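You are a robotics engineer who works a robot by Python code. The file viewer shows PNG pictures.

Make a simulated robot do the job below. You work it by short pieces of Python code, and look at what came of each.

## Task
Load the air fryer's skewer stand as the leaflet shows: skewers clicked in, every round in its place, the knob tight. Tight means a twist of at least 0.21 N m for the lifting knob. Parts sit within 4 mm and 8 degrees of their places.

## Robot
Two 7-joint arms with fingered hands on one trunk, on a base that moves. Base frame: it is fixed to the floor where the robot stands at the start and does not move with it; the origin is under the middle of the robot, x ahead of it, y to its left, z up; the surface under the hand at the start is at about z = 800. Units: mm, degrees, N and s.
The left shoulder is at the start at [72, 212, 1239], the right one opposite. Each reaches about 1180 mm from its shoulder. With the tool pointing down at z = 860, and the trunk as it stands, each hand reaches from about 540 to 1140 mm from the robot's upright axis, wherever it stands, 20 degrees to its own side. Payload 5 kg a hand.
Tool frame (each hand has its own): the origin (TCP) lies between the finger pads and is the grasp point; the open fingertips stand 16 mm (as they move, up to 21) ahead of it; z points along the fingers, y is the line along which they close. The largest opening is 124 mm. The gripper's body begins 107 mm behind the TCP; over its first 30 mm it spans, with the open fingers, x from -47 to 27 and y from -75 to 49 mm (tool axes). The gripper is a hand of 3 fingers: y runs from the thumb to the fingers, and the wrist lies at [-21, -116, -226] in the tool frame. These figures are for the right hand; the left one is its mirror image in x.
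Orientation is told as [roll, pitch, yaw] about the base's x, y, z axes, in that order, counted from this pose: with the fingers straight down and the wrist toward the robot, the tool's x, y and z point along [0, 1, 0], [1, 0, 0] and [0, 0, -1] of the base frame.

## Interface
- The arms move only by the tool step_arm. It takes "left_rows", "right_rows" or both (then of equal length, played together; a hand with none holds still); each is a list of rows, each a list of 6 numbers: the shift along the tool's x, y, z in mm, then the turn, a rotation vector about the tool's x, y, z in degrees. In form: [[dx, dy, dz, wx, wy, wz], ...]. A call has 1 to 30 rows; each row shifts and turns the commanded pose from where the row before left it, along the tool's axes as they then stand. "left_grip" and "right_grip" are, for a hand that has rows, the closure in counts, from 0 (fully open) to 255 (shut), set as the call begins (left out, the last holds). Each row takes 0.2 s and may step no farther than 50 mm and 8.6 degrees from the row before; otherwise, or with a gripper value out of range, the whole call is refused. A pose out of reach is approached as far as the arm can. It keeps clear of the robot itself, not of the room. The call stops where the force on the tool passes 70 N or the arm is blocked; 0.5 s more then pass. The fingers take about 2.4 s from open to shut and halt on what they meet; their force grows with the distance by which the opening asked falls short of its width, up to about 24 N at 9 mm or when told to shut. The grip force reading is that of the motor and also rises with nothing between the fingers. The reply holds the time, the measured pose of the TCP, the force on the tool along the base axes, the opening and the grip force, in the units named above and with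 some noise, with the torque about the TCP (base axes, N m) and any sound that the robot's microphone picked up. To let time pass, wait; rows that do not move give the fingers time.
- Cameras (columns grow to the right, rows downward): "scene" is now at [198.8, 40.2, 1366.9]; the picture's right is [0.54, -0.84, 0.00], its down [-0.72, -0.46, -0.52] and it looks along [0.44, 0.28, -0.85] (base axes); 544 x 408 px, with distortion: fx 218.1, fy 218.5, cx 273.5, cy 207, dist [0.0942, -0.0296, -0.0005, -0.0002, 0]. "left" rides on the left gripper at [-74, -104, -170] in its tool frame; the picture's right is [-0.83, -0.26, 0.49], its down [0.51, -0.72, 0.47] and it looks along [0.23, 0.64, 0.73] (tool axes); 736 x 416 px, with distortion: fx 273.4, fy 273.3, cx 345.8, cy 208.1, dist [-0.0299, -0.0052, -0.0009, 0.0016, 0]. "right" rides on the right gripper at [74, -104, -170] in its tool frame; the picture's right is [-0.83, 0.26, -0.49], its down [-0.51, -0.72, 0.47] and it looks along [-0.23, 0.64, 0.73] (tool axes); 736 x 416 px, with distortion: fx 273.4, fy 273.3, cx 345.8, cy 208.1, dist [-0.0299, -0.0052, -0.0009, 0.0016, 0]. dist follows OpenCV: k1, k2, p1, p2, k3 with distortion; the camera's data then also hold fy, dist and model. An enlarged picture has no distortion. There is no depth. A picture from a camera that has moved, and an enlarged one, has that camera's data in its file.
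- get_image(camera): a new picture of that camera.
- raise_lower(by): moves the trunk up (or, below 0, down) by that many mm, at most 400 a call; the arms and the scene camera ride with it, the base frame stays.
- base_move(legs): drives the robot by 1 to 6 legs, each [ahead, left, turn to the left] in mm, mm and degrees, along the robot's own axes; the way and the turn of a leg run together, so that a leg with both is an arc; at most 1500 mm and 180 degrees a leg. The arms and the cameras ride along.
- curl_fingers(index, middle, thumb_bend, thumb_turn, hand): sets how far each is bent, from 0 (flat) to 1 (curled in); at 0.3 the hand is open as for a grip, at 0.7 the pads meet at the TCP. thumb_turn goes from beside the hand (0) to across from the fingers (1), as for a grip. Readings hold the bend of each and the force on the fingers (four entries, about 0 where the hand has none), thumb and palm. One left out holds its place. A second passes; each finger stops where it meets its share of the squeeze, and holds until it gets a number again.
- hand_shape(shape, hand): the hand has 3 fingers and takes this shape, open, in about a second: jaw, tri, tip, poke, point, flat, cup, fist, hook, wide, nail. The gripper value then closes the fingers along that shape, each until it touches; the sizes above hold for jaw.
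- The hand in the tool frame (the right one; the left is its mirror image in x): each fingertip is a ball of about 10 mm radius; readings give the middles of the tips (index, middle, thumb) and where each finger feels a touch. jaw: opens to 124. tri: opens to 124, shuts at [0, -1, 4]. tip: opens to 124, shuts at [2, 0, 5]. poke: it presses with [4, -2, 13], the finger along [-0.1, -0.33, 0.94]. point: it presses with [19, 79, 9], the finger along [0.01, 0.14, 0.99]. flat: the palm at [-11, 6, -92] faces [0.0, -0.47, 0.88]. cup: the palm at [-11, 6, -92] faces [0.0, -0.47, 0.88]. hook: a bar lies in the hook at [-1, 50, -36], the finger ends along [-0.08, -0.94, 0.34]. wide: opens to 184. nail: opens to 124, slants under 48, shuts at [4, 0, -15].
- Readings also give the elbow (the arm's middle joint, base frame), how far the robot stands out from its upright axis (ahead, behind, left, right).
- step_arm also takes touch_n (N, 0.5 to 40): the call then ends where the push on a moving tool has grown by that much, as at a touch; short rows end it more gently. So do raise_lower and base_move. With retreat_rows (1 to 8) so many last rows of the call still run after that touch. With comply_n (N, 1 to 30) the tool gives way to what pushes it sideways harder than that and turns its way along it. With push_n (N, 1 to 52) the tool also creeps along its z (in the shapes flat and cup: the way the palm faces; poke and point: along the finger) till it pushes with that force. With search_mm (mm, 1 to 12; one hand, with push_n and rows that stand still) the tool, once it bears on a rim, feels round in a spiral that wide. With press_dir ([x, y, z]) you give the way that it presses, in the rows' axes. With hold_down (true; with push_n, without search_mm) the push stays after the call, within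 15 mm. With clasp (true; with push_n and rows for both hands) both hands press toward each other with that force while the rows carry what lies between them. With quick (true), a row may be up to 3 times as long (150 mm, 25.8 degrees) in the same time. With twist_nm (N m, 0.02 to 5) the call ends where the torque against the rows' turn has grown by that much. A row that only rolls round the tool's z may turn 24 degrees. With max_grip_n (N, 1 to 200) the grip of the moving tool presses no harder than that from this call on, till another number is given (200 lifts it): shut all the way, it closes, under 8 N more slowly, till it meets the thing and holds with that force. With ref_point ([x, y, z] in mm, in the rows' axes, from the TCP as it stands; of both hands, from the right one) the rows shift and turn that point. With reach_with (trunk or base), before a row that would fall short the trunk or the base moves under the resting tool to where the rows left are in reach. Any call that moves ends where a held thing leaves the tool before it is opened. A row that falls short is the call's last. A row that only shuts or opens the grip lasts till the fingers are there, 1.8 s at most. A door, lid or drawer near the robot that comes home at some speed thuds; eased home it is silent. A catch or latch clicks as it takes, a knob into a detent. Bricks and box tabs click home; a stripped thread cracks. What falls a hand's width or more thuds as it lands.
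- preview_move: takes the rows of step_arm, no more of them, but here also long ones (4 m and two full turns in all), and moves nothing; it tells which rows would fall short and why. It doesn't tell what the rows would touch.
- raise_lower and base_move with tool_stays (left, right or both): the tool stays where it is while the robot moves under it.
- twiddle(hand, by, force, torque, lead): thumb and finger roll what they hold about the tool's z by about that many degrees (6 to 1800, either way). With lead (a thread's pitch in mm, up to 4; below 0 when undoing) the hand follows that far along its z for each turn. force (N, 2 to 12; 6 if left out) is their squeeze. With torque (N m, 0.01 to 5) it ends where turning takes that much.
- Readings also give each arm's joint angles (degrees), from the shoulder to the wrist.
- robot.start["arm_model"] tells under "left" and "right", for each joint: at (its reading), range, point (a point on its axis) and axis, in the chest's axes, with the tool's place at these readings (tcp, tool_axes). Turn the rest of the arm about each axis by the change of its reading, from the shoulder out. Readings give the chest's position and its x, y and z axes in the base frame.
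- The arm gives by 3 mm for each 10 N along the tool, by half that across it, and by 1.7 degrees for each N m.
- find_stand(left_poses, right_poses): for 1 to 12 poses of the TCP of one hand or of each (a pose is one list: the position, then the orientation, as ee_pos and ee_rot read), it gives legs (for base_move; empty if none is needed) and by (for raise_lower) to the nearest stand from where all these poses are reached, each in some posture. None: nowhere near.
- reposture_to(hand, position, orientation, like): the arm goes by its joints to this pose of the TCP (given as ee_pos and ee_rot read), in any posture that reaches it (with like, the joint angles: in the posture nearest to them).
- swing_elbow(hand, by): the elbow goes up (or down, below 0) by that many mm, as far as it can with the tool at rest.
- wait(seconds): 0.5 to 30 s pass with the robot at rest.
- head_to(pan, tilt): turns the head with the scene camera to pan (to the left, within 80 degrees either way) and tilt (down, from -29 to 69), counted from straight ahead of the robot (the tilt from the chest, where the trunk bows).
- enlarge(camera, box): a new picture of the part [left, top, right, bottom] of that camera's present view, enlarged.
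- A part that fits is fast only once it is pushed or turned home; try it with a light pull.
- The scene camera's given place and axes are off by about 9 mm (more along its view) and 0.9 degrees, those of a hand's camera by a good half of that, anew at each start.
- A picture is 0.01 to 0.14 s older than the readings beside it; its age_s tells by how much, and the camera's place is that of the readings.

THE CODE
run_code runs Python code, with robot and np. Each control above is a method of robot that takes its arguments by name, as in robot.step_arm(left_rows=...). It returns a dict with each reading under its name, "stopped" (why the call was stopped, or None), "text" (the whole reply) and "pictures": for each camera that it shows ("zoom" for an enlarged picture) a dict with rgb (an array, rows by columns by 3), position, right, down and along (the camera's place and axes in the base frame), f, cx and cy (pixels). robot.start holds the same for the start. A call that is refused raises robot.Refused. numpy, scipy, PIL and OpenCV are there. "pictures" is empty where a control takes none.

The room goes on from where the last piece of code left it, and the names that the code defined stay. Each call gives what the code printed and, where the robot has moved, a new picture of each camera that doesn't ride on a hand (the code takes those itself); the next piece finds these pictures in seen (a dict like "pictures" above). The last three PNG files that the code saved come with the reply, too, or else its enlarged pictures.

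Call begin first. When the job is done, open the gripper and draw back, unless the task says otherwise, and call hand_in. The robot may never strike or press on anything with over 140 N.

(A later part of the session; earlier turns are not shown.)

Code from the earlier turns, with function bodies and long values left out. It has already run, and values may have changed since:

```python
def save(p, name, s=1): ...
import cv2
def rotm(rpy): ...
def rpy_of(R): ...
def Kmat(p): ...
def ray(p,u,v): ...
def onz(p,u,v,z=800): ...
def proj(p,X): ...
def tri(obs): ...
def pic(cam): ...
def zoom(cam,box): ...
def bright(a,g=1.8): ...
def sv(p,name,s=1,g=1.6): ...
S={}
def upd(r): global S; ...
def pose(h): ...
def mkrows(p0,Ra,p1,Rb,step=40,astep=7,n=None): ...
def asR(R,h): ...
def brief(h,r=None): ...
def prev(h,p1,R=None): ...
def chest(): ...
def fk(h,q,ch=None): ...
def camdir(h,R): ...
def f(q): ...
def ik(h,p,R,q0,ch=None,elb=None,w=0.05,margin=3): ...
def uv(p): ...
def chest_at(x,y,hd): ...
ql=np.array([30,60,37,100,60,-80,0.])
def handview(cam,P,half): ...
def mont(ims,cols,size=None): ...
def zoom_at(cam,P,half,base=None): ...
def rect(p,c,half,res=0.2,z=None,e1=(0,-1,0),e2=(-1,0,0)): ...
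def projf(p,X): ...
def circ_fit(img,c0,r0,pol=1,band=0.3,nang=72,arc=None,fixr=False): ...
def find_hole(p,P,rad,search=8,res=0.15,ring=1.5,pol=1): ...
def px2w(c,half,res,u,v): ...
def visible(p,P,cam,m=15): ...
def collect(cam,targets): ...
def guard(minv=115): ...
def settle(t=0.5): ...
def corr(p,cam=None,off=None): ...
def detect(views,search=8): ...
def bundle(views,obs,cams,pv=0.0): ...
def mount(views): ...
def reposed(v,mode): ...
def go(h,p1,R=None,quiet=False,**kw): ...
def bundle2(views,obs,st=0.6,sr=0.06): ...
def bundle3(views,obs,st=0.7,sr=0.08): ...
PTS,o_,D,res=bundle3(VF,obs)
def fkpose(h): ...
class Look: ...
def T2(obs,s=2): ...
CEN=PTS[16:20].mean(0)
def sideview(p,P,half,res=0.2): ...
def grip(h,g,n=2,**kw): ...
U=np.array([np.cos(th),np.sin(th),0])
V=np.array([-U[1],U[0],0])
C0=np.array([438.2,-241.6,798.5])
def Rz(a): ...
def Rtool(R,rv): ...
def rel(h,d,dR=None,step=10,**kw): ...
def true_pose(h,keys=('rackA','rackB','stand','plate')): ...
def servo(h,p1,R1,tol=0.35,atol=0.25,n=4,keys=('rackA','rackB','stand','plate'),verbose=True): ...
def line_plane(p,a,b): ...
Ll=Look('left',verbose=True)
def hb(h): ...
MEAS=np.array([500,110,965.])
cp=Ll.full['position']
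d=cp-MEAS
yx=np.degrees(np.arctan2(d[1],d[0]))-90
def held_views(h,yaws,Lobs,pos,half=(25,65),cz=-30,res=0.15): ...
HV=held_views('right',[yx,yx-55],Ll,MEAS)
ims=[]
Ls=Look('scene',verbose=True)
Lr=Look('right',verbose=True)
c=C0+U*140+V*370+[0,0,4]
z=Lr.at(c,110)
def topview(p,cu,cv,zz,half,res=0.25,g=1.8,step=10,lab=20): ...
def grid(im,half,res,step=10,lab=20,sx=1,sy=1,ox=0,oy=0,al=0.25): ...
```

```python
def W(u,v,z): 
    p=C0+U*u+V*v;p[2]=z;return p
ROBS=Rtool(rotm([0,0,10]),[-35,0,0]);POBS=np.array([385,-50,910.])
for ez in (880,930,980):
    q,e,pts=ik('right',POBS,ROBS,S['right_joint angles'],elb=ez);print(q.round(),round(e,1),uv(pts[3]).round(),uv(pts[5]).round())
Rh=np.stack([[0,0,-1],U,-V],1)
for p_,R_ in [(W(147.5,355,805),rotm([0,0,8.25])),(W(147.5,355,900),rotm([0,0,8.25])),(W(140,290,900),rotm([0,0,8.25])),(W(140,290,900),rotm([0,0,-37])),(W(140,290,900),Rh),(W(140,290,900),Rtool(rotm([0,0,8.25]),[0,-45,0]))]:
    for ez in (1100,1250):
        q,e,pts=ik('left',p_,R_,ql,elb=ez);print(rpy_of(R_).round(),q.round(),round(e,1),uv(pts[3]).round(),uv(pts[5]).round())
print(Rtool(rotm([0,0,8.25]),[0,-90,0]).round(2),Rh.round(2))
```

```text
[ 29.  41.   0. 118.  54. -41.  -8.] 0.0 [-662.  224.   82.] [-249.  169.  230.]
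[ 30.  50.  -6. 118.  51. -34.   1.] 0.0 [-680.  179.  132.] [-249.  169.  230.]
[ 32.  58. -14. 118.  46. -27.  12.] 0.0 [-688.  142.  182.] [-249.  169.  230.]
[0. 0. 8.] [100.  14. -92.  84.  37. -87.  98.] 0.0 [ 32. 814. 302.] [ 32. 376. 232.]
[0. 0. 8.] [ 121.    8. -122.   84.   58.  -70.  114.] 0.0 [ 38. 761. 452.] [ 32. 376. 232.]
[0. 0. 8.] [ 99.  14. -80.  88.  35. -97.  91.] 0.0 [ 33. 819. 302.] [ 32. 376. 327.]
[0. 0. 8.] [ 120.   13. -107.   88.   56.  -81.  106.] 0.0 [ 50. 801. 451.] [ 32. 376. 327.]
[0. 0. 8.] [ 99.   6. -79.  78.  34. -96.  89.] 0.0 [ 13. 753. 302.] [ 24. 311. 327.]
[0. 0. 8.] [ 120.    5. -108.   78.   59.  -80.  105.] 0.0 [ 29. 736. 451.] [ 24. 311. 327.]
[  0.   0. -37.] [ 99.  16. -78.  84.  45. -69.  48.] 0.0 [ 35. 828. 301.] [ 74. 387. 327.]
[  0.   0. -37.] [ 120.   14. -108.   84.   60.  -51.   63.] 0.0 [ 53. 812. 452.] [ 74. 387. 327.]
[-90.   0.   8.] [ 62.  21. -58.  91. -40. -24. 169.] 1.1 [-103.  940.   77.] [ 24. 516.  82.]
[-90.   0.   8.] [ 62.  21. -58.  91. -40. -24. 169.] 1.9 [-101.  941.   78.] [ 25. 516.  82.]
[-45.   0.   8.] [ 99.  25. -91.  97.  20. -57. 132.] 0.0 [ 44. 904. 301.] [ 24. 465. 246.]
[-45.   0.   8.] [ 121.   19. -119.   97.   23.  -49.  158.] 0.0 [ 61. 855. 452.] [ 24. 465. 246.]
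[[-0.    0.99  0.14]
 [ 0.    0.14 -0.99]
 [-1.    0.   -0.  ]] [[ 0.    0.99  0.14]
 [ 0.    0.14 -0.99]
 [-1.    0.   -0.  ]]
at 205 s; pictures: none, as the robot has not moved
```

```python
go('right',[420,-30,1000],Rtool(rotm([0,0,5]),[-10,0,0]));guard(130)
go('right',POBS,ROBS,step=25);guard(130)
upd(robot.hand_shape(shape='nail',hand='left'));grip('left',222);settle();hb('left')
RG=rotm([0,0,8.25])
go('left',[450,270,1000],rotm([0,0,-15]))
go('left',W(147.5,352,900),RG,step=20)
settle();Lr=Look('right',verbose=True);sv(Lr.full,'a.png',1.5)
p,R_,Ll=true_pose('left');print(uv(p),rpy_of(R_),Ll.n,uv(fkpose('left')[0]))
z=Lr.at([p,p+[0,0,80]],50);sv(z,'b.png',1.5,1.8)
```

```text
right t 206.8 pos [420.7, -30.3, 1000.3] rot [-0.1, -9.9, 4.9] F [0.3, 0.4, 0.3] T [-0.02, 0.01, 0.03] w 39.4 ff 0.0 elb [-116.5, -236.9, 1068.6] stop None ["right joints allow a turn about the tool's z of: [140.0, -200.0]"]
elbow swung 84.24671893655962 -> 138.56687908121808
right t 209.8 pos [385.1, -51.6, 909.1] rot [-0.6, -34.7, 10.6] F [-0.4, -0.7, -0.4] T [0.02, -0.02, 0.01] w 39.4 ff 0.0 elb [-260.6, -155.2, 925.7] stop None ["right joints allow a turn about the tool's z of: [150.0, -200.0]"]
  w 15.9 ff 0.0 tips [[-5.5, 18.3, -15.0], [12.7, -3.5, -57.0], [-2.9, -19.4, -15.7]] forces [0.0, 0.1, 0.0, 0.1, 0.0, 0.0] touch None
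left t 217.4 pos [449.0, 270.4, 999.3] rot [-0.2, 0.4, -14.9] F [0.4, -0.4, -0.3] T [-0.01, 0.01, -0.02] w 15.9 ff 0.0 elb [342.1, 744.9, 1353.4] stop None ["left joints allow a turn about the tool's z of: [120.0, -20.0]"]
left t 218.5 pos [467.5, 239.7, 979.3] rot [0.0, 0.0, -10.0] F [-0.2, -0.1, 0.0] T [0.0, -0.03, 0.03] w 15.9 ff 0.1 elb [360.7, 722.9, 1217.2] stop None ['left hand out of reach, approached as far as the arm can: row 3 (row 3: joint 1, 2 at its end (1 is at the shoulder); short by 17.0 mm and 2.0 degrees)', "left joints allow a turn about the tool's z of: [110.0, 0.0]"]
right landmarks 21 rms 0.04 d [-0.08 -0.02 -0.09 -0.12  0.56 -1.01]
[ 96.9  472.52 179.9 ] [ -0.04  -0.05 -10.05] 23 [ 97.45 472.25 180.43]
at 219 s; pictures: scene, a.png, b.png
```

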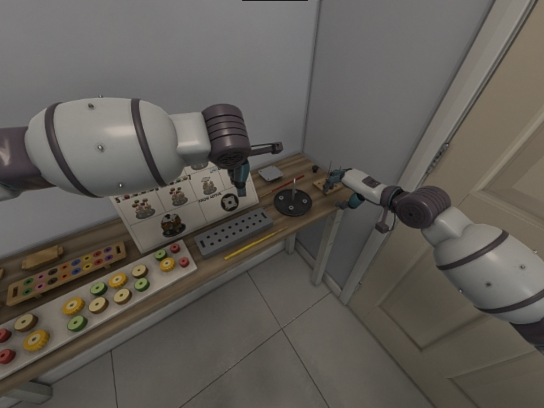

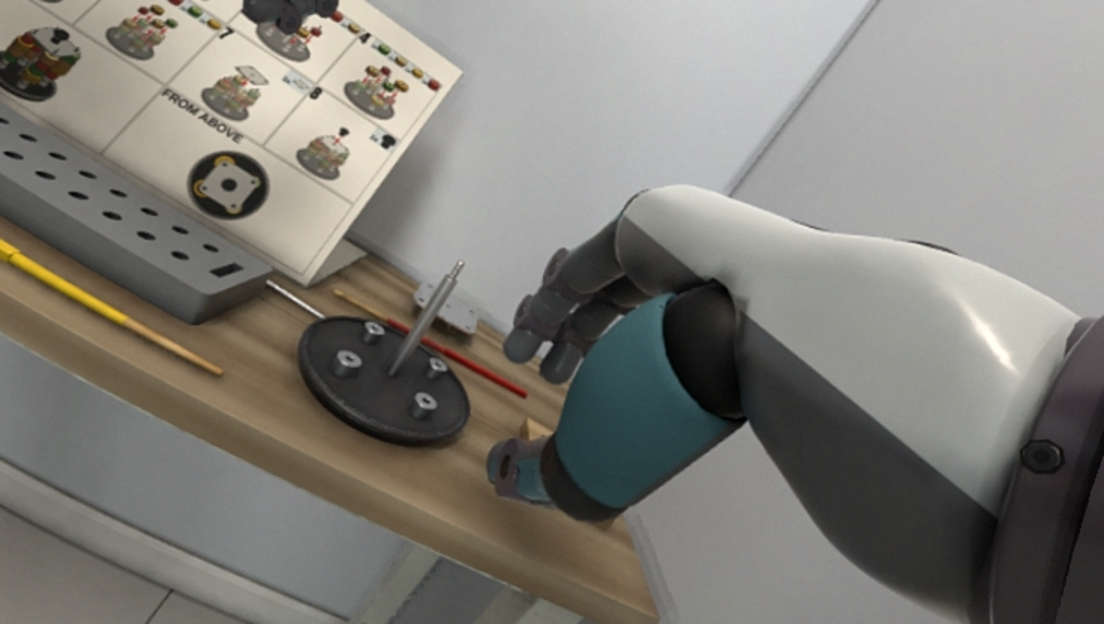

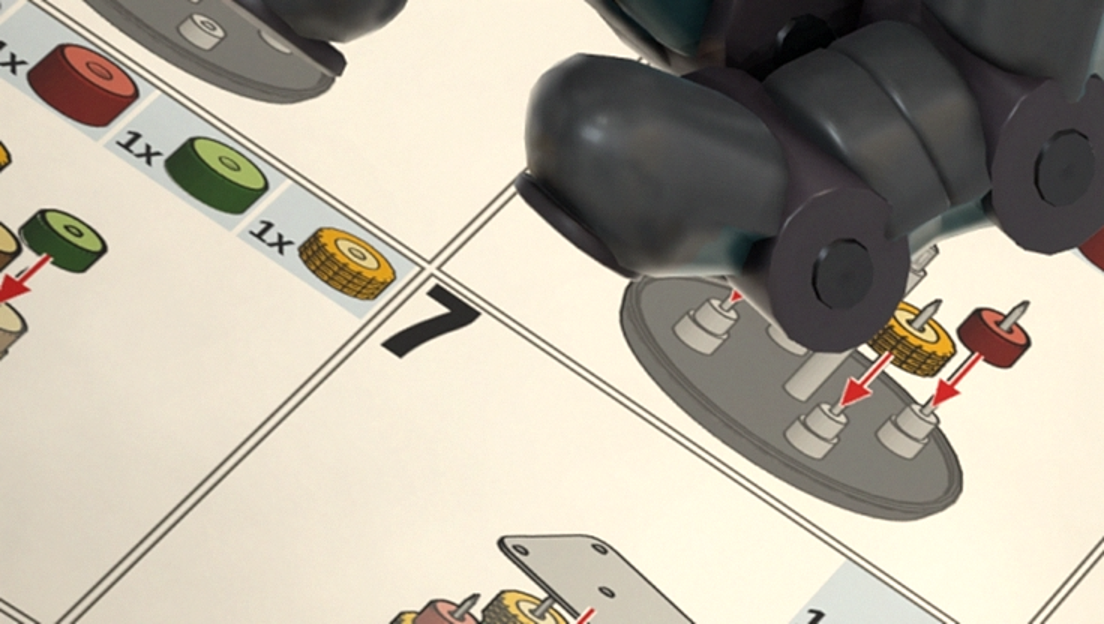

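```python
print(S['left_joint angles'])
go('left',[400,400,1100],rotm([0,0,-30]));print(S['left_joint angles'])
q,e,pts=ik('left',[430,330,1060],[0,0,-20],[100,30,-80,100,40,-90,80],elb=1170);print(q,e,pts[3])
r=upd(robot.reposture_to(hand='left',position=[430,330,1060],orientation=[0,0,-20],like=[float(x) for x in q]));brief('left');print(S['left_joint angles'])
```

```text
[-66.6, 146.7, 89.4, 113.1, 49.3, -86.0, 86.8]
left t 220.8 pos [399.3, 397.5, 1099.3] rot [0.1, -0.1, -30.2] F [0.6, -0.6, 0.0] T [0.01, 0.03, -0.01] w 15.9 ff 0.1 elb [250.3, 913.6, 1332.7] stop None ["left joints allow a turn about the tool's z of: [190.0, -100.0]"]
[-42.2, 121.7, 78.8, 131.5, 69.6, -68.9, 63.7]
[103.81  44.71 -68.5  125.32  53.82 -92.82  68.19] 2.7484375378830284e-13 [ 322.12  817.28 1170.  ]
left t 229.6 pos [428.9, 330.3, 1059.7] rot [-0.2, 0.2, -20.2] F [0.4, 0.3, -0.1] T [-0.02, 0.0, -0.05] w 15.9 ff 0.1 elb [321.3, 814.8, 1162.1] stop None 
[102.8, 44.3, -66.9, 125.2, 53.8, -93.6, 67.5]
at 230 s; pictures: scene
```

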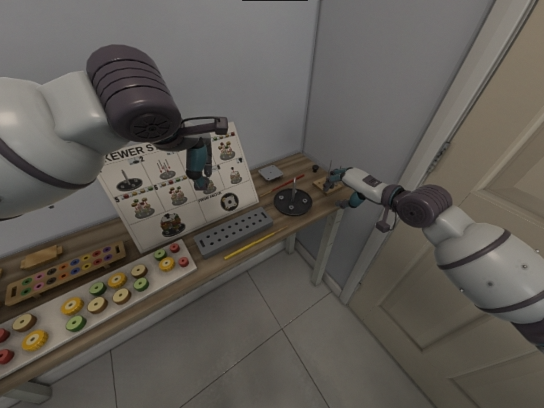

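```python
settle();Lr=Look('right');cp=Lr.full['position'];PM=np.array([450,110,900.]);d=PM-cp;yx=np.degrees(np.arctan2(d[1],d[0]))-90;print(cp,yx)
go('left',[450,160,1000],[0,0,-50],step=25);go('left',PM,[0,0,yx],step=20);ims=[]
for sh,g in (('nail',222),('nail',255),('tip',222),('tip',255)):
    if S['left_shape']!=sh: upd(robot.hand_shape(shape=sh,hand='left'))
    grip('left',g,max_grip_n=6);settle();hb('left')
    p,R_,Ll=true_pose('left');z=Lr.at(p+[0,0,25],55)
    im=rect(z,p+R_@[-3,0,-20],(60,45),0.2,e1=-R_[:,1],e2=R_[:,2]);ims.append(grid(bright(im,2),(60,45),0.2,sx=-1,oy=-20,lab=10))
sv(mont(ims,2),'a.png',g=1)
```

```text
[196.11  -8.5  990.1 ] -64.98030525849813
left t 232.2 pos [451.2, 157.6, 999.2] rot [0.6, 0.4, -49.8] F [0.3, 0.5, 0.2] T [0.03, 0.0, 0.0] w 15.9 ff 0.0 elb [352.4, 689.7, 1131.3] stop None ["left joints allow a turn about the tool's z of: [200.0, -140.0]"]
left t 233.9 pos [450.9, 110.1, 900.2] rot [0.2, -0.2, -65.0] F [0.1, -0.2, -0.7] T [0.01, -0.04, -0.02] w 15.9 ff 0.1 elb [347.2, 659.1, 1085.2] stop None ["left joints allow a turn about the tool's z of: [180.0, -150.0]"]
  w 15.9 ff 0.1 tips [[-5.5, 18.3, -15.0], [12.7, -3.5, -57.0], [-2.9, -19.4, -15.7]] forces [0.1, 0.0, 0.0, 0.0, 0.0, 0.0] touch None
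  w 0.1 ff 5.8 tips [[-5.4, 6.0, -14.6], [13.2, -3.7, -66.8], [-2.4, -9.3, -16.5]] forces [0.0, 0.0, 0.1, 0.1, 0.0, 0.1] touch None
  w 16.2 ff 0.0 tips [[-2.8, 18.9, 5.5], [13.2, -5.6, -56.8], [-0.3, -18.8, 2.7]] forces [0.1, 0.0, 0.0, 0.1, 0.1, 0.1] touch None
  w 0.0 ff 6.1 tips [[-4.6, 4.5, 5.4], [12.6, -3.8, -62.7], [-0.4, -10.1, 3.7]] forces [0.1, 0.1, 0.1, 0.0, 0.1, 0.0] touch None
at 244 s; pictures: scene, a.png
```

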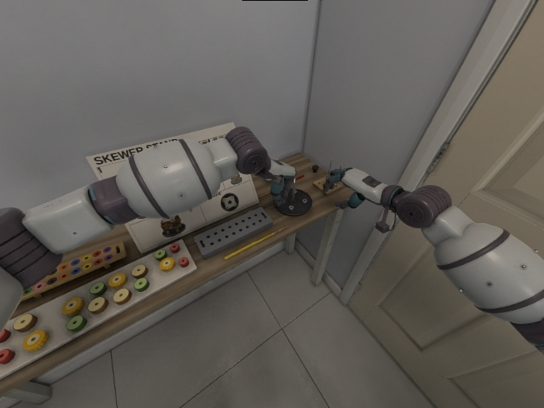

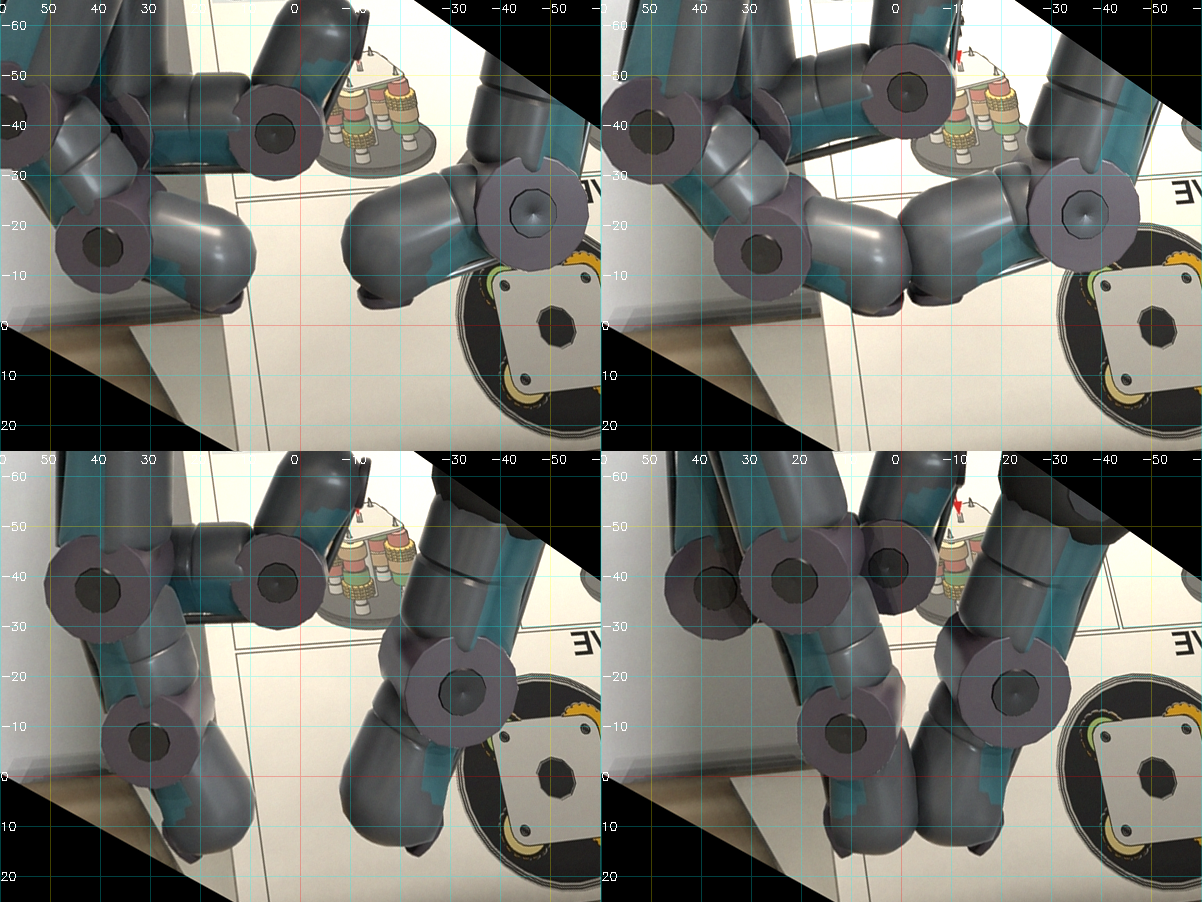

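```python
upd(robot.hand_shape(shape='nail',hand='left'));grip('left',224,max_grip_n=200)
go('left',W(120,365,900),RG,step=20)
tg=W(148.3,357.5,850)
go('left',tg,RG,step=10,touch_n=5)
Ll=servo('left',tg,RG,n=2)
rel('left',[0,0,-40],step=3,touch_n=3)
tg[2]=808
Ll=servo('left',tg,RG,n=3);hb('left')
sv(Ll.at(W(147.5,357,805),50),'a.png',1.5,1.8);sv(Lr.at(W(147.5,357,815),50),'b.png',1.5,1.8)
```

```text
left t 251.0 pos [505.3, 135.7, 899.7] rot [-0.3, 0.0, 8.1] F [0.2, 0.1, 0.4] T [0.04, -0.06, -0.01] w 15.1 ff 0.0 elb [339.3, 577.0, 1058.5] stop None ["left joints allow a turn about the tool's z of: [240.0, -90.0]"]
left t 253.7 pos [531.7, 131.1, 853.8] rot [0.1, 0.0, 7.9] F [-1.1, 0.5, 0.7] T [-0.01, 0.0, -0.01] w 15.1 ff 0.0 elb [330.2, 570.8, 1048.0] stop None ["left joints allow a turn about the tool's z of: [190.0, -100.0]"]
  servo err [ 2.55  1.29 -2.84] [-0.13  0.    0.42] n 14
  servo err [-0.06 -0.17  1.  ] [ 0.07 -0.18 -0.24] n 14
  servo err [-0.   -0.16  0.9 ] [ 0.08 -0.17 -0.24] n 14
left t 259.3 pos [534.8, 133.8, 809.8] rot [0.0, 0.2, 8.5] F [-0.4, 0.8, 0.6] T [-0.01, -0.06, 0.02] w 15.1 ff 0.0 elb [321.9, 570.8, 1028.4] stop None ["left joints allow a turn about the tool's z of: [180.0, -110.0]"]
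  servo err [ 0.56 -0.72 -1.42] [ 0.03 -0.04 -0.27] n 14
  servo err [-0.45  0.14 -0.33] [-0.01  0.04  0.23] n 14
  servo err [0.08 0.92 0.59] [ 0.05 -0.01  0.19] n 14
  servo err [-0.28 -0.12  0.33] [ 0.01  0.06 -0.29] n 15
  w 16.5 ff 0.1 tips [[-5.8, 18.2, -15.5], [12.5, -4.8, -57.1], [-3.3, -19.0, -17.8]] forces [0.1, 1.6, 0.1, 0.0, 0.0, 0.0] touch [None, [10.5, 47.0, -32.1], None]
at 263 s; pictures: scene, a.png, b.png
```

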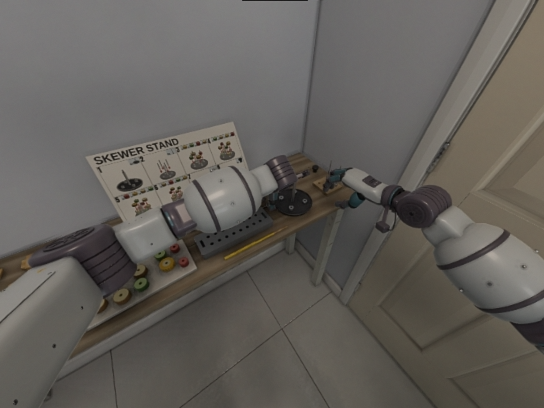

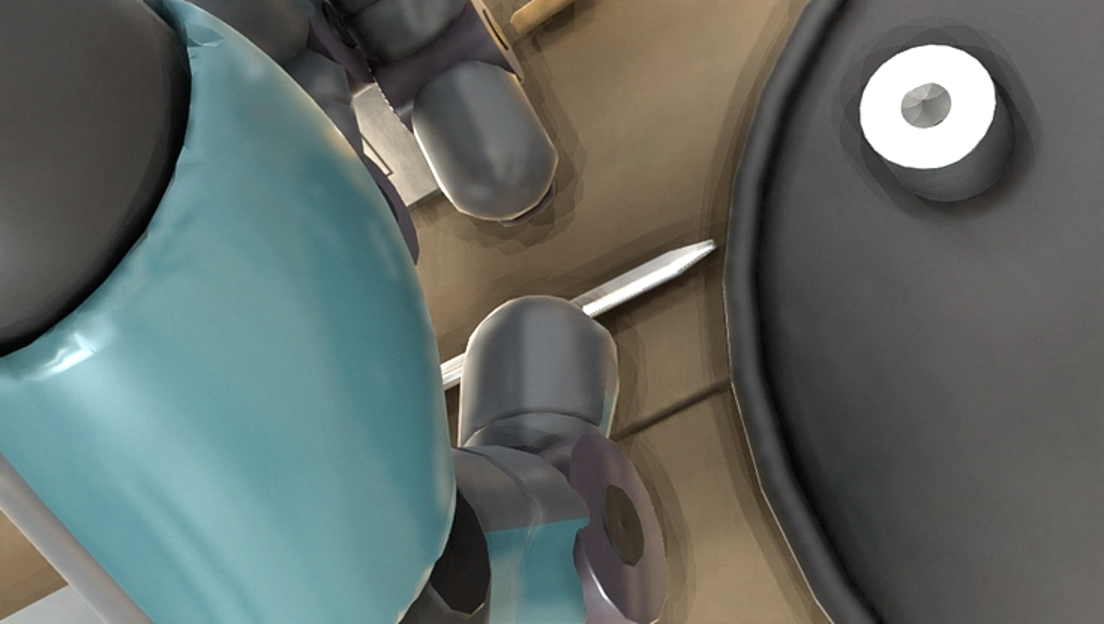

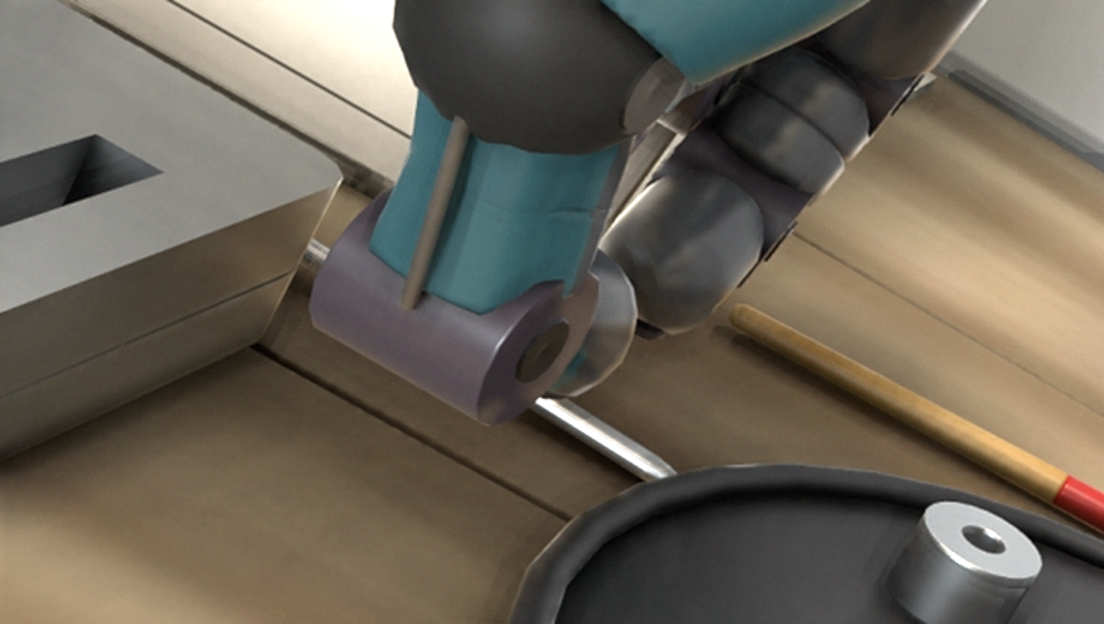

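```python
rel('left',[-3,0,18],step=4);hb('left')
RG2=rotm([0,0,8.25-17]);tg=W(148.8,353.5,826)
go('left',tg,RG2,step=4,astep=3,touch_n=3)
Ll=servo('left',tg,RG2,n=2,tol=0.6)
for zt in (812,804):
    rel('left',[0,0,zt-tg[2]],step=1.5,touch_n=2);tg[2]=zt;settle();hb('left')
    if S['last'].get('left_touch'): break
p,R_,Ll=true_pose('left');print(uv(p),rpy_of(R_))
sv(Ll.at(W(147.5,357,805),50),'a.png',1.5,1.8);sv(Lr.at(W(147.5,357,815),50),'b.png',1.5,1.8)
```

```text
left t 264.3 pos [532.4, 132.9, 825.4] rot [-0.2, 0.0, 8.6] F [0.6, 1.0, -0.4] T [-0.02, -0.04, 0.02] w 16.5 ff 0.1 elb [327.6, 570.7, 1033.2] stop None ["left joints allow a turn about the tool's z of: [190.0, -120.0]"]
  w 16.5 ff 0.1 tips [[-5.8, 18.2, -15.5], [12.2, -3.7, -56.9], [-3.3, -19.0, -17.8]] forces [0.0, 0.1, 0.1, 0.0, 0.1, 0.1] touch None
left t 266.0 pos [533.9, 129.6, 826.4] rot [0.3, 0.0, -8.8] F [0.5, 0.5, 0.3] T [-0.02, 0.0, 0.04] w 16.5 ff 0.1 elb [331.8, 601.4, 1041.8] stop None ["left joints allow a turn about the tool's z of: [170.0, -130.0]"]
  servo err [ 1.43 -1.39 -0.23] [-0.28  0.13  0.03] n 10
  servo err [ 0.15 -0.68  0.02] [ 0.19 -0.09  0.03] n 10
  servo err [0.59 0.22 0.04] [ 0.2  -0.1   0.03] n 10
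left t 271.0 pos [535.8, 128.9, 811.5] rot [-0.2, 0.0, -8.7] F [-0.3, -0.1, -0.1] T [0.01, 0.0, -0.01] w 16.5 ff 0.1 elb [330.5, 600.4, 1036.6] stop None ["left joints allow a turn about the tool's z of: [160.0, -120.0]"]
  w 16.5 ff 0.0 tips [[-5.8, 18.2, -15.5], [12.2, -3.7, -56.9], [-3.3, -19.0, -17.8]] forces [0.0, 0.0, 0.1, 0.1, 0.1, 0.1] touch None
left t 273.1 pos [534.4, 128.4, 803.5] rot [-0.2, 0.0, -8.7] F [-0.4, -0.6, 0.0] T [-0.01, 0.03, 0.01] w 16.5 ff 0.1 elb [326.2, 600.1, 1034.8] stop None ["left joints allow a turn about the tool's z of: [160.0, -120.0]"]
  w 16.5 ff 0.0 tips [[-5.8, 18.2, -15.5], [12.2, -3.7, -56.9], [-3.3, -19.0, -17.8]] forces [0.1, 0.0, 0.0, 0.0, 0.0, 0.0] touch None
[148.36 352.2    6.19] [-0.18  0.07 -8.76]
at 274 s; pictures: scene, a.png, b.png
```

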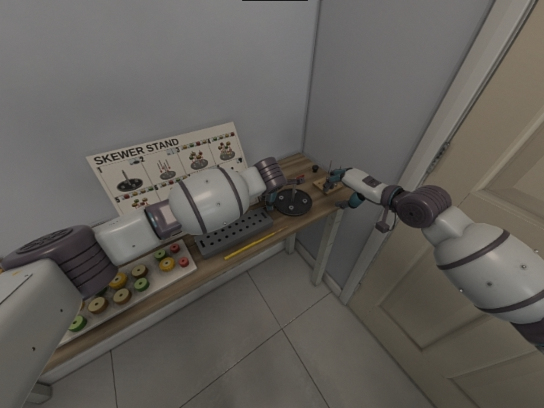

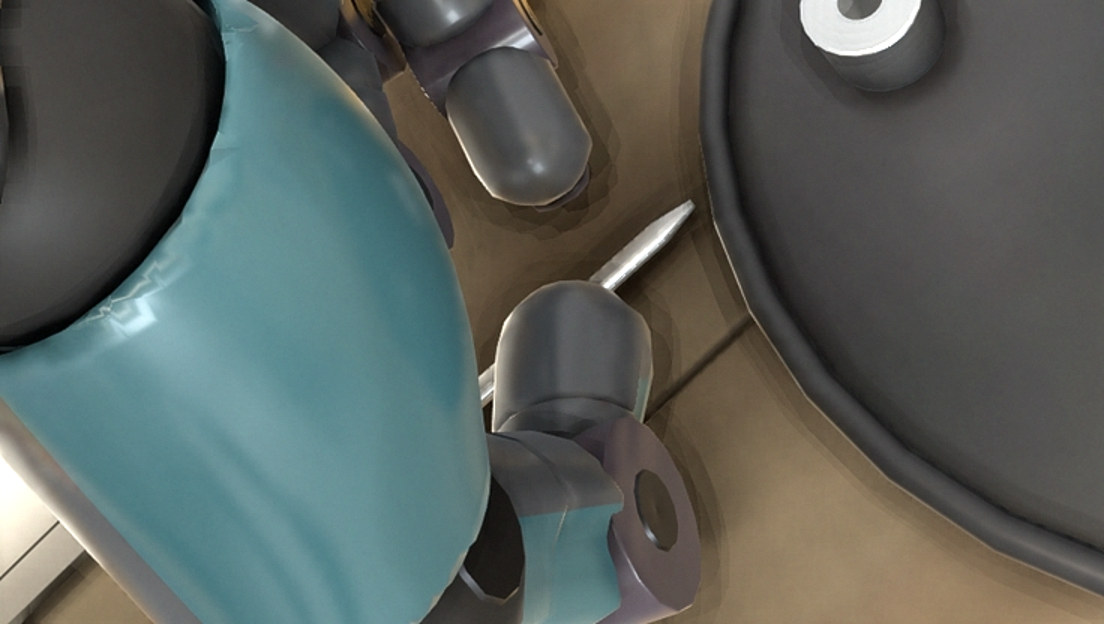

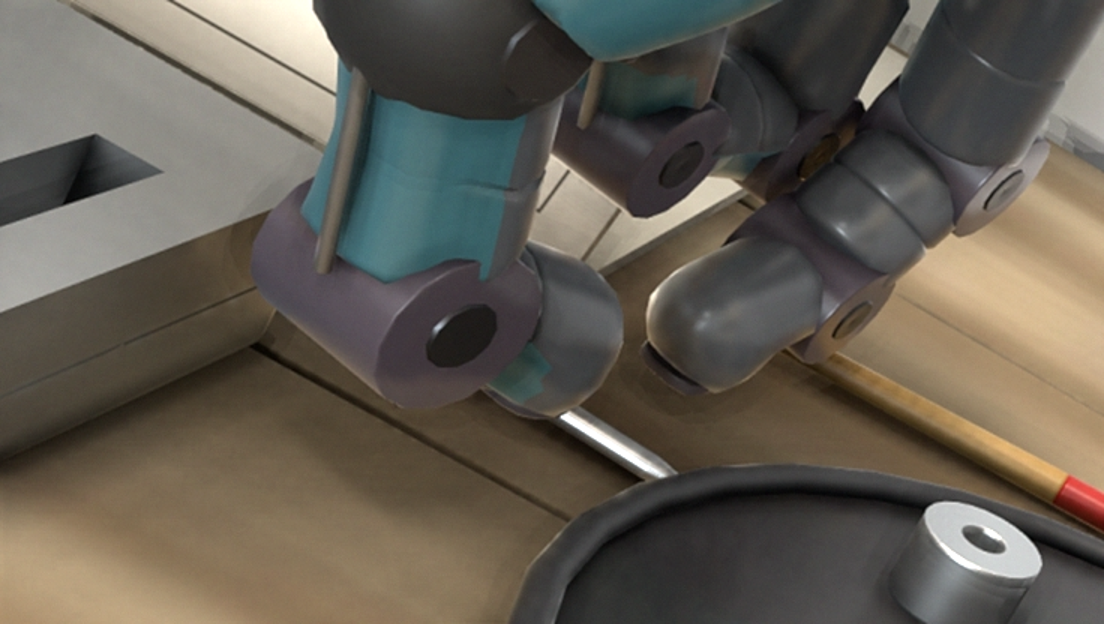

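```python
rel('left',[0,0,-12],step=0.8,touch_n=2);hb('left')
r=upd(robot.step_arm(left_rows=[[0]*6]*4,push_n=3));brief('left');hb('left')
r=upd(robot.step_arm(left_rows=[[0]*6]*8,push_n=3,left_grip=255,max_grip_n=5));brief('left');hb('left')
p,R_,Ll=true_pose('left');print(uv(p),rpy_of(R_))
sv(Ll.at(W(147.5,357,805),50),'a.png',1.5,1.8);sv(Lr.at(W(147.5,357,815),50),'b.png',1.5,1.8)
```

```text
left t 277.3 pos [535.4, 127.3, 795.6] rot [-0.2, 0.0, -8.7] F [0.8, -0.7, 2.2] T [-0.02, -0.03, 0.04] w 15.4 ff 0.0 elb [324.7, 595.8, 1026.9] stop stopped in row 15 (left hand): the force on the tool changed by as much as was asked; the commanded pose now lies on the row's line, as far along as the tool got ["left joints allow a turn about the tool's z of: [160.0, -120.0]", "stopped in row 15 (left hand): the force on the tool changed by as much as was asked; the commanded pose now lies on the row's line, as far along as the tool got"]
  w 15.4 ff 0.0 tips [[-5.6, 18.5, -14.4], [12.9, -3.9, -56.8], [-3.3, -19.0, -17.8]] forces [2.1, 0.1, 0.0, 0.1, 0.0, 0.1] touch [[-10.3, 12.0, -3.5], None, None]
left t 278.3 pos [535.6, 127.4, 795.4] rot [-0.2, -0.1, -8.7] F [-0.1, -1.0, 2.6] T [-0.06, -0.03, 0.01] w 15.4 ff 0.0 elb [324.7, 595.8, 1026.9] stop None ["left joints allow a turn about the tool's z of: [150.0, -120.0]"]
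  w 15.4 ff 0.0 tips [[-5.6, 18.5, -14.4], [12.9, -3.9, -56.8], [-3.3, -19.0, -17.8]] forces [2.5, 0.0, 0.0, 0.1, 0.0, 0.0] touch [[-10.1, 12.0, -4.0], None, None]
left t 280.7 pos [536.1, 127.3, 794.0] rot [-0.2, 0.0, -8.7] F [0.8, -0.7, 3.1] T [-0.04, 0.0, -0.02] w 0.0 ff 4.8 elb [324.7, 595.8, 1026.9] stop None ["left joints allow a turn about the tool's z of: [160.0, -120.0]"]
  w 0.0 ff 4.8 tips [[-5.9, 7.0, -14.9], [13.2, -3.6, -68.0], [-3.4, -11.2, -17.1]] forces [5.0, 0.1, 0.0, 0.0, 4.5, 0.1] touch [[-5.7, 1.7, -8.0], None, [-0.7, -2.3, -10.4]]
[148.65 352.39  -4.12] [-0.23  0.01 -8.74]
at 281 s; pictures: scene, a.png, b.png
```

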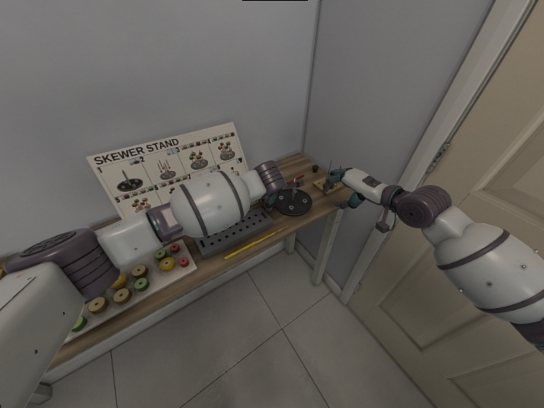

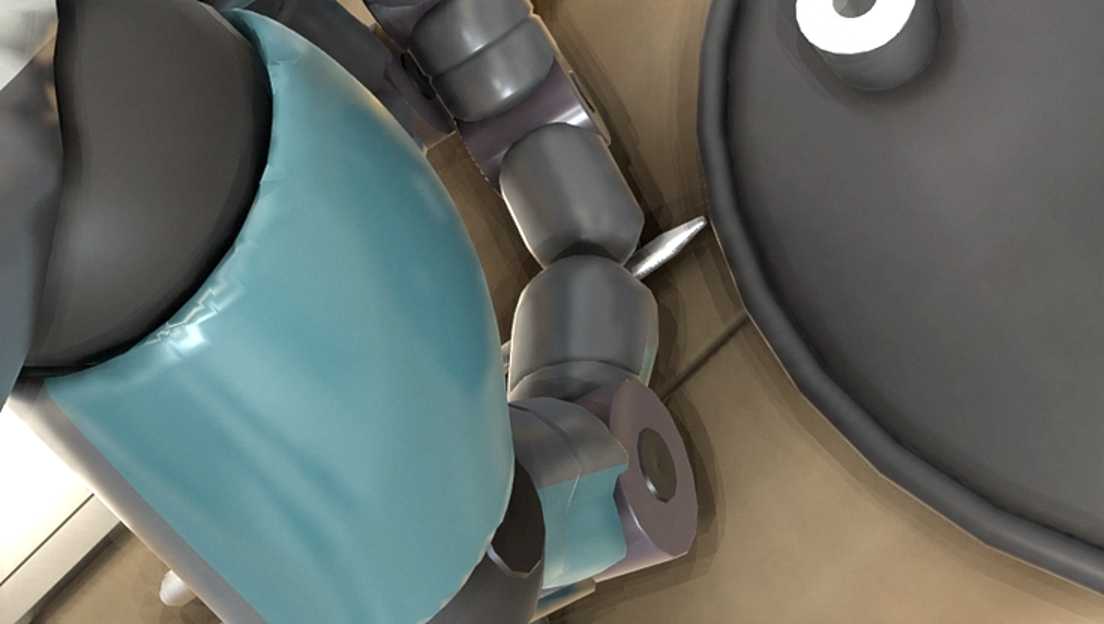

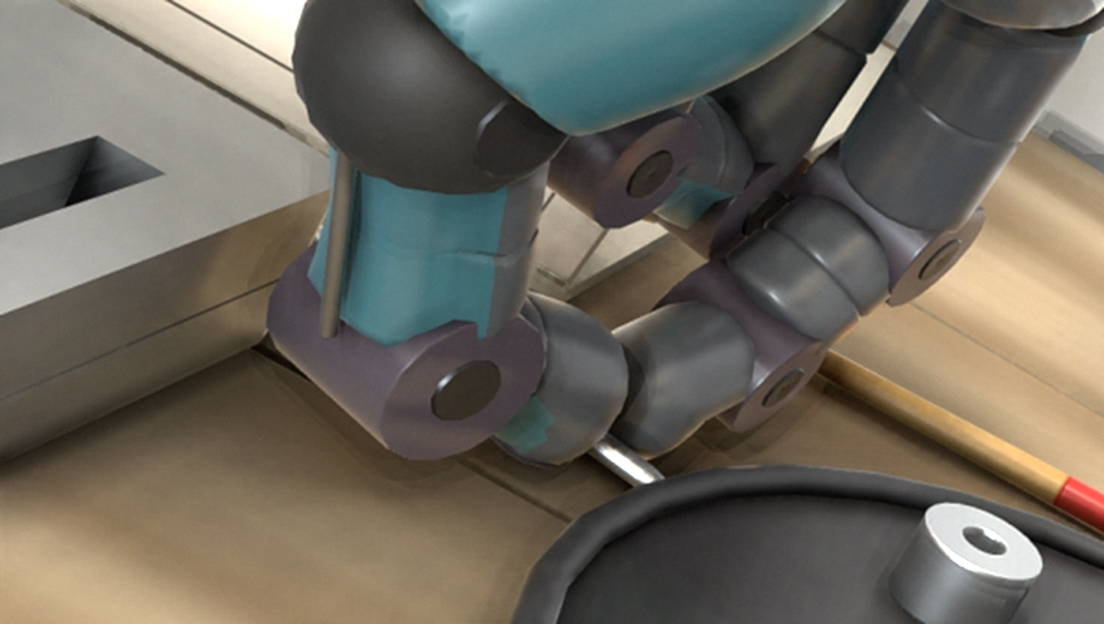

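```python
rel('left',[0,0,14],step=3);hb('left')
p,R_,Ll=true_pose('left');print(uv(p),rpy_of(R_))
sv(Ll.at(W(147.5,380,805),70),'a.png',1.5,1.8);sv(Lr.at(W(147.5,357,815),50),'b.png',1.5,1.8)
```

```text
left t 282.1 pos [535.7, 128.8, 807.9] rot [-0.2, 0.0, -8.7] F [-0.1, 0.2, -0.5] T [-0.04, -0.01, 0.01] w 0.0 ff 5.2 elb [328.9, 601.0, 1032.6] stop None ["left joints allow a turn about the tool's z of: [160.0, -120.0]"]
  w 0.0 ff 5.2 tips [[-5.9, 7.0, -14.9], [13.2, -3.6, -68.0], [-3.4, -11.2, -17.1]] forces [3.6, 0.0, 0.0, 0.0, 4.9, 0.0] touch [[-3.4, -0.1, -7.6], None, [-1.7, -2.9, -9.0]]
[148.87 352.39   9.25] [-0.24  0.05 -8.77]
at 282 s; pictures: scene, a.png, b.png
```

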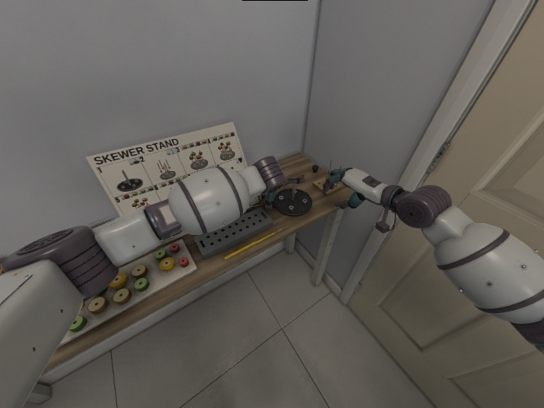

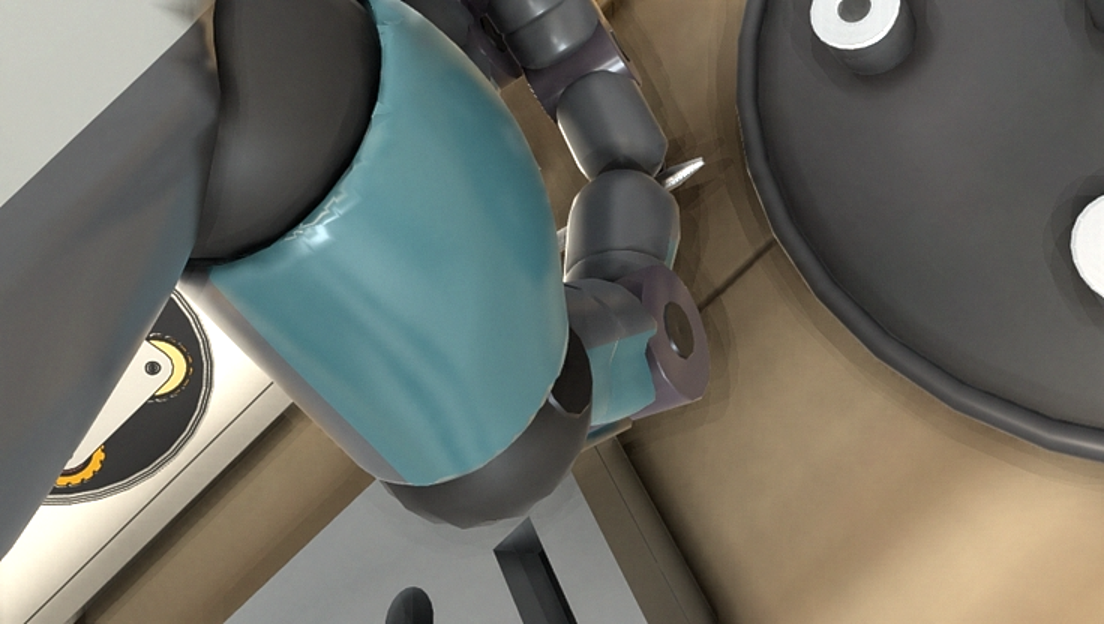

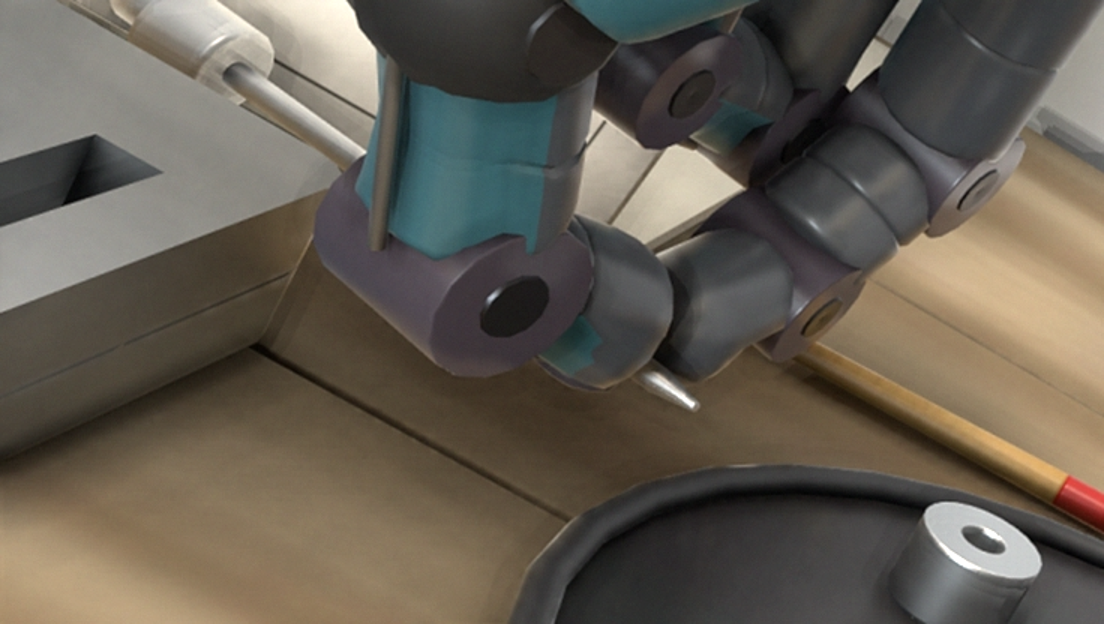

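```python
c=W(150,385,815)
i0=Lr.at(c,55);j0=Ll.at(W(148,340,815),25)
settle(12);hb('left')
i1=Lr.at(c,55);j1=Ll.at(W(148,340,815),25)
sv(mont([i0['rgb'],i1['rgb'],j0['rgb'],j1['rgb']],2),'a.png',1,1.8)
```

```text
w 0.0 ff 5.3 tips [[-6.9, 7.2, -16.2], [12.5, -2.7, -69.0], [-3.4, -11.2, -17.1]] forces [4.3, 0.1, 0.1, 0.0, 5.8, 0.0] touch [[-3.2, -0.1, -8.0], None, [-1.9, -2.7, -9.7]]
at 294 s; pictures: scene, a.png
```

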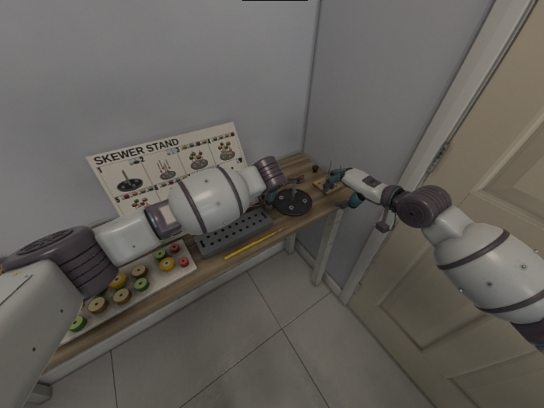

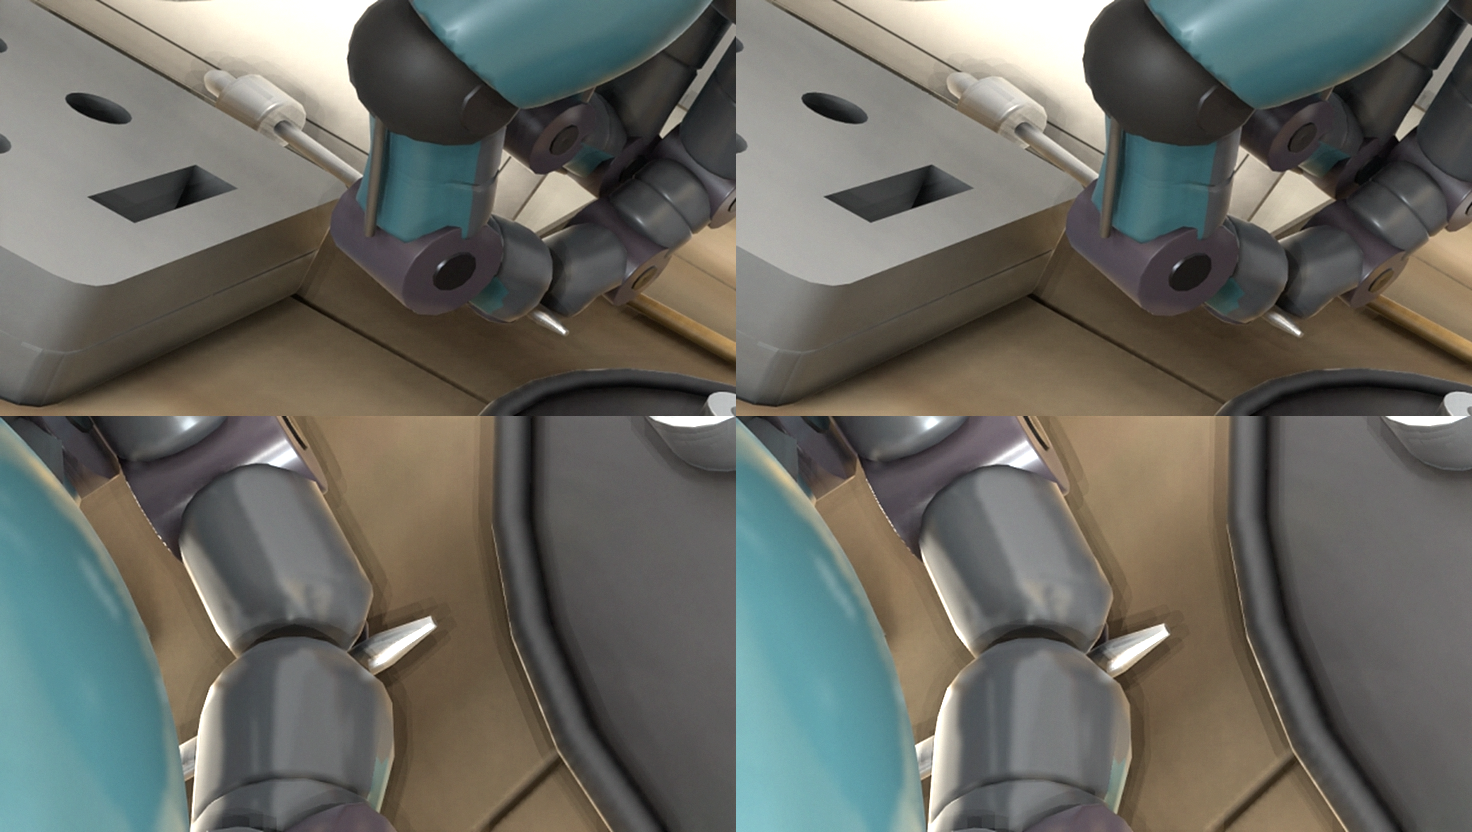

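```python
print(S['left_joint angles'])
SOC=dict(zip(['FL','BL','BR','FR'],PTS[16:20]));print({k:uv(v).round(1) for k,v in SOC.items()})
for sk in ('FL','BL'):
  for a in (-15,0,15,30,45,60):
    R_=Rz(a)@Rh
    for ez in (900,1000,1100):
        q,e,pts=ik('left',SOC[sk]+[0,0,95],R_,[80,20,-70,90,0,-40,140],elb=ez);print(sk,a,q.round(),round(e,1),uv(pts[3]).round(),uv(pts[5]).round())
```

```text
[89.7, 16.7, -77.3, 86.5, 28.2, -81.3, 74.8]
{'FL': array([ 74.6, 290.6,  23. ]), 'BL': array([139.7, 290.7,  23. ]), 'BR': array([139.8, 225.7,  23. ]), 'FR': array([ 74.8, 225.5,  23. ])}
FL -15 [ 65.  26. -62.  95. -33. -12. 167.] 0.0 [-81. 969. 101.] [ 21. 538.  97.]
FL -15 [ 66.  26. -63.  95. -34. -13. 169.] 0.5 [-78. 970. 105.] [ 21. 539.  97.]
FL -15 [ 66.  26. -63.  95. -34. -13. 169.] 1.0 [-77. 970. 106.] [ 21. 539.  98.]
FL 0 [ 62.  23. -63.  99. -40. -32. 169.] 0.1 [-104.  954.   79.] [-41. 516.  97.]
FL 0 [ 62.  23. -63.  99. -40. -32. 169.] 0.6 [-103.  955.   80.] [-41. 516.  97.]
FL 0 [ 62.  23. -63.  99. -39. -33. 169.] 1.1 [-102.  955.   81.] [-41. 516.  98.]
FL 15 [ 60.  18. -64. 100. -46. -51. 169.] 0.2 [-126.  919.   60.] [-96. 479.  97.]
FL 15 [ 60.  18. -65. 100. -46. -52. 169.] 0.7 [-125.  919.   61.] [-95. 479.  97.]
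FL 15 [ 60.  18. -65. 100. -45. -52. 169.] 1.2 [-123.  919.   62.] [-95. 479.  98.]
FL 30 [ 59.  11. -66.  97. -52. -69. 169.] 0.3 [-147.  868.   48.] [-138.  428.   97.]
FL 30 [ 60.  11. -66.  97. -52. -69. 169.] 0.8 [-146.  868.   49.] [-138.  428.   97.]
FL 30 [ 60.  11. -66.  97. -51. -69. 169.] 1.2 [-144.  869.   50.] [-138.  428.   98.]
FL 45 [ 59.   3. -66.  91. -58. -84. 169.] 0.3 [-173.  808.   44.] [-167.  368.   97.]
FL 45 [ 59.   3. -66.  91. -58. -84. 169.] 0.8 [-172.  808.   45.] [-167.  368.   97.]
FL 45 [ 60.   3. -66.  91. -57. -84. 169.] 1.2 [-170.  808.   46.] [-167.  368.   98.]
FL 60 [ 58.  -6. -62.  81. -67. -94. 169.] 0.3 [-214.  742.   45.] [-179.  303.   97.]
FL 60 [ 58.  -6. -62.  81. -66. -94. 169.] 0.8 [-212.  742.   46.] [-179.  303.   97.]
FL 60 [ 58.  -6. -62.  81. -66. -95. 169.] 1.2 [-210.  742.   47.] [-179.  303.   98.]
BL -15 [ 66.  23. -56.  87.  -7.  -4. 140.] 0.0 [-79. 950. 102.] [ 86. 539.  97.]
BL -15 [ 68.  24. -60.  87. -33.  -5. 169.] 0.4 [-66. 954. 115.] [ 86. 539.  97.]
BL -15 [ 68.  24. -60.  87. -33.  -5. 169.] 1.0 [-65. 954. 116.] [ 87. 539.  98.]
BL 0 [ 64.  22. -59.  92. -38. -25. 169.] 0.1 [-93. 943.  88.] [ 24. 516.  97.]
BL 0 [ 64.  22. -59.  92. -38. -25. 169.] 0.6 [-92. 944.  89.] [ 24. 516.  97.]
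BL 0 [ 64.  22. -59.  92. -38. -25. 169.] 1.1 [-91. 944.  90.] [ 24. 516.  98.]
BL 15 [ 61.  17. -59.  94. -44. -44. 169.] 0.2 [-117.  912.   67.] [-30. 479.  97.]
BL 15 [ 61.  17. -60.  94. -44. -44. 169.] 0.7 [-116.  912.   68.] [-30. 479.  97.]
BL 15 [ 62.  17. -60.  94. -44. -44. 169.] 1.2 [-115.  913.   69.] [-30. 479.  98.]
BL 30 [ 60.  10. -60.  92. -51. -61. 169.] 0.2 [-141.  864.   53.] [-73. 428.  97.]
BL 30 [ 60.  11. -60.  92. -51. -61. 169.] 0.7 [-140.  864.   54.] [-73. 428.  97.]
BL 30 [ 60.  11. -60.  92. -50. -62. 169.] 1.2 [-138.  864.   55.] [-73. 428.  98.]
BL 45 [ 59.   2. -59.  86. -58. -75. 169.] 0.3 [-171.  803.   47.] [-102.  368.   97.]
BL 45 [ 59.   2. -59.  86. -58. -76. 169.] 0.7 [-170.  803.   48.] [-102.  368.   97.]
BL 45 [ 60.   3. -59.  86. -58. -76. 169.] 1.2 [-168.  804.   48.] [-102.  368.   98.]
BL 60 [ 57.  -9. -52.  76. -70. -84. 169.] 0.3 [-223.  730.   47.] [-113.  303.   97.]
BL 60 [ 57.  -8. -52.  76. -70. -85. 169.] 0.7 [-220.  730.   48.] [-113.  303.   97.]
BL 60 [ 58.  -8. -53.  76. -69. -85. 169.] 1.2 [-218.  731.   49.] [-113.  303.   98.]
at 294 s; pictures: none, as the robot has not moved
```

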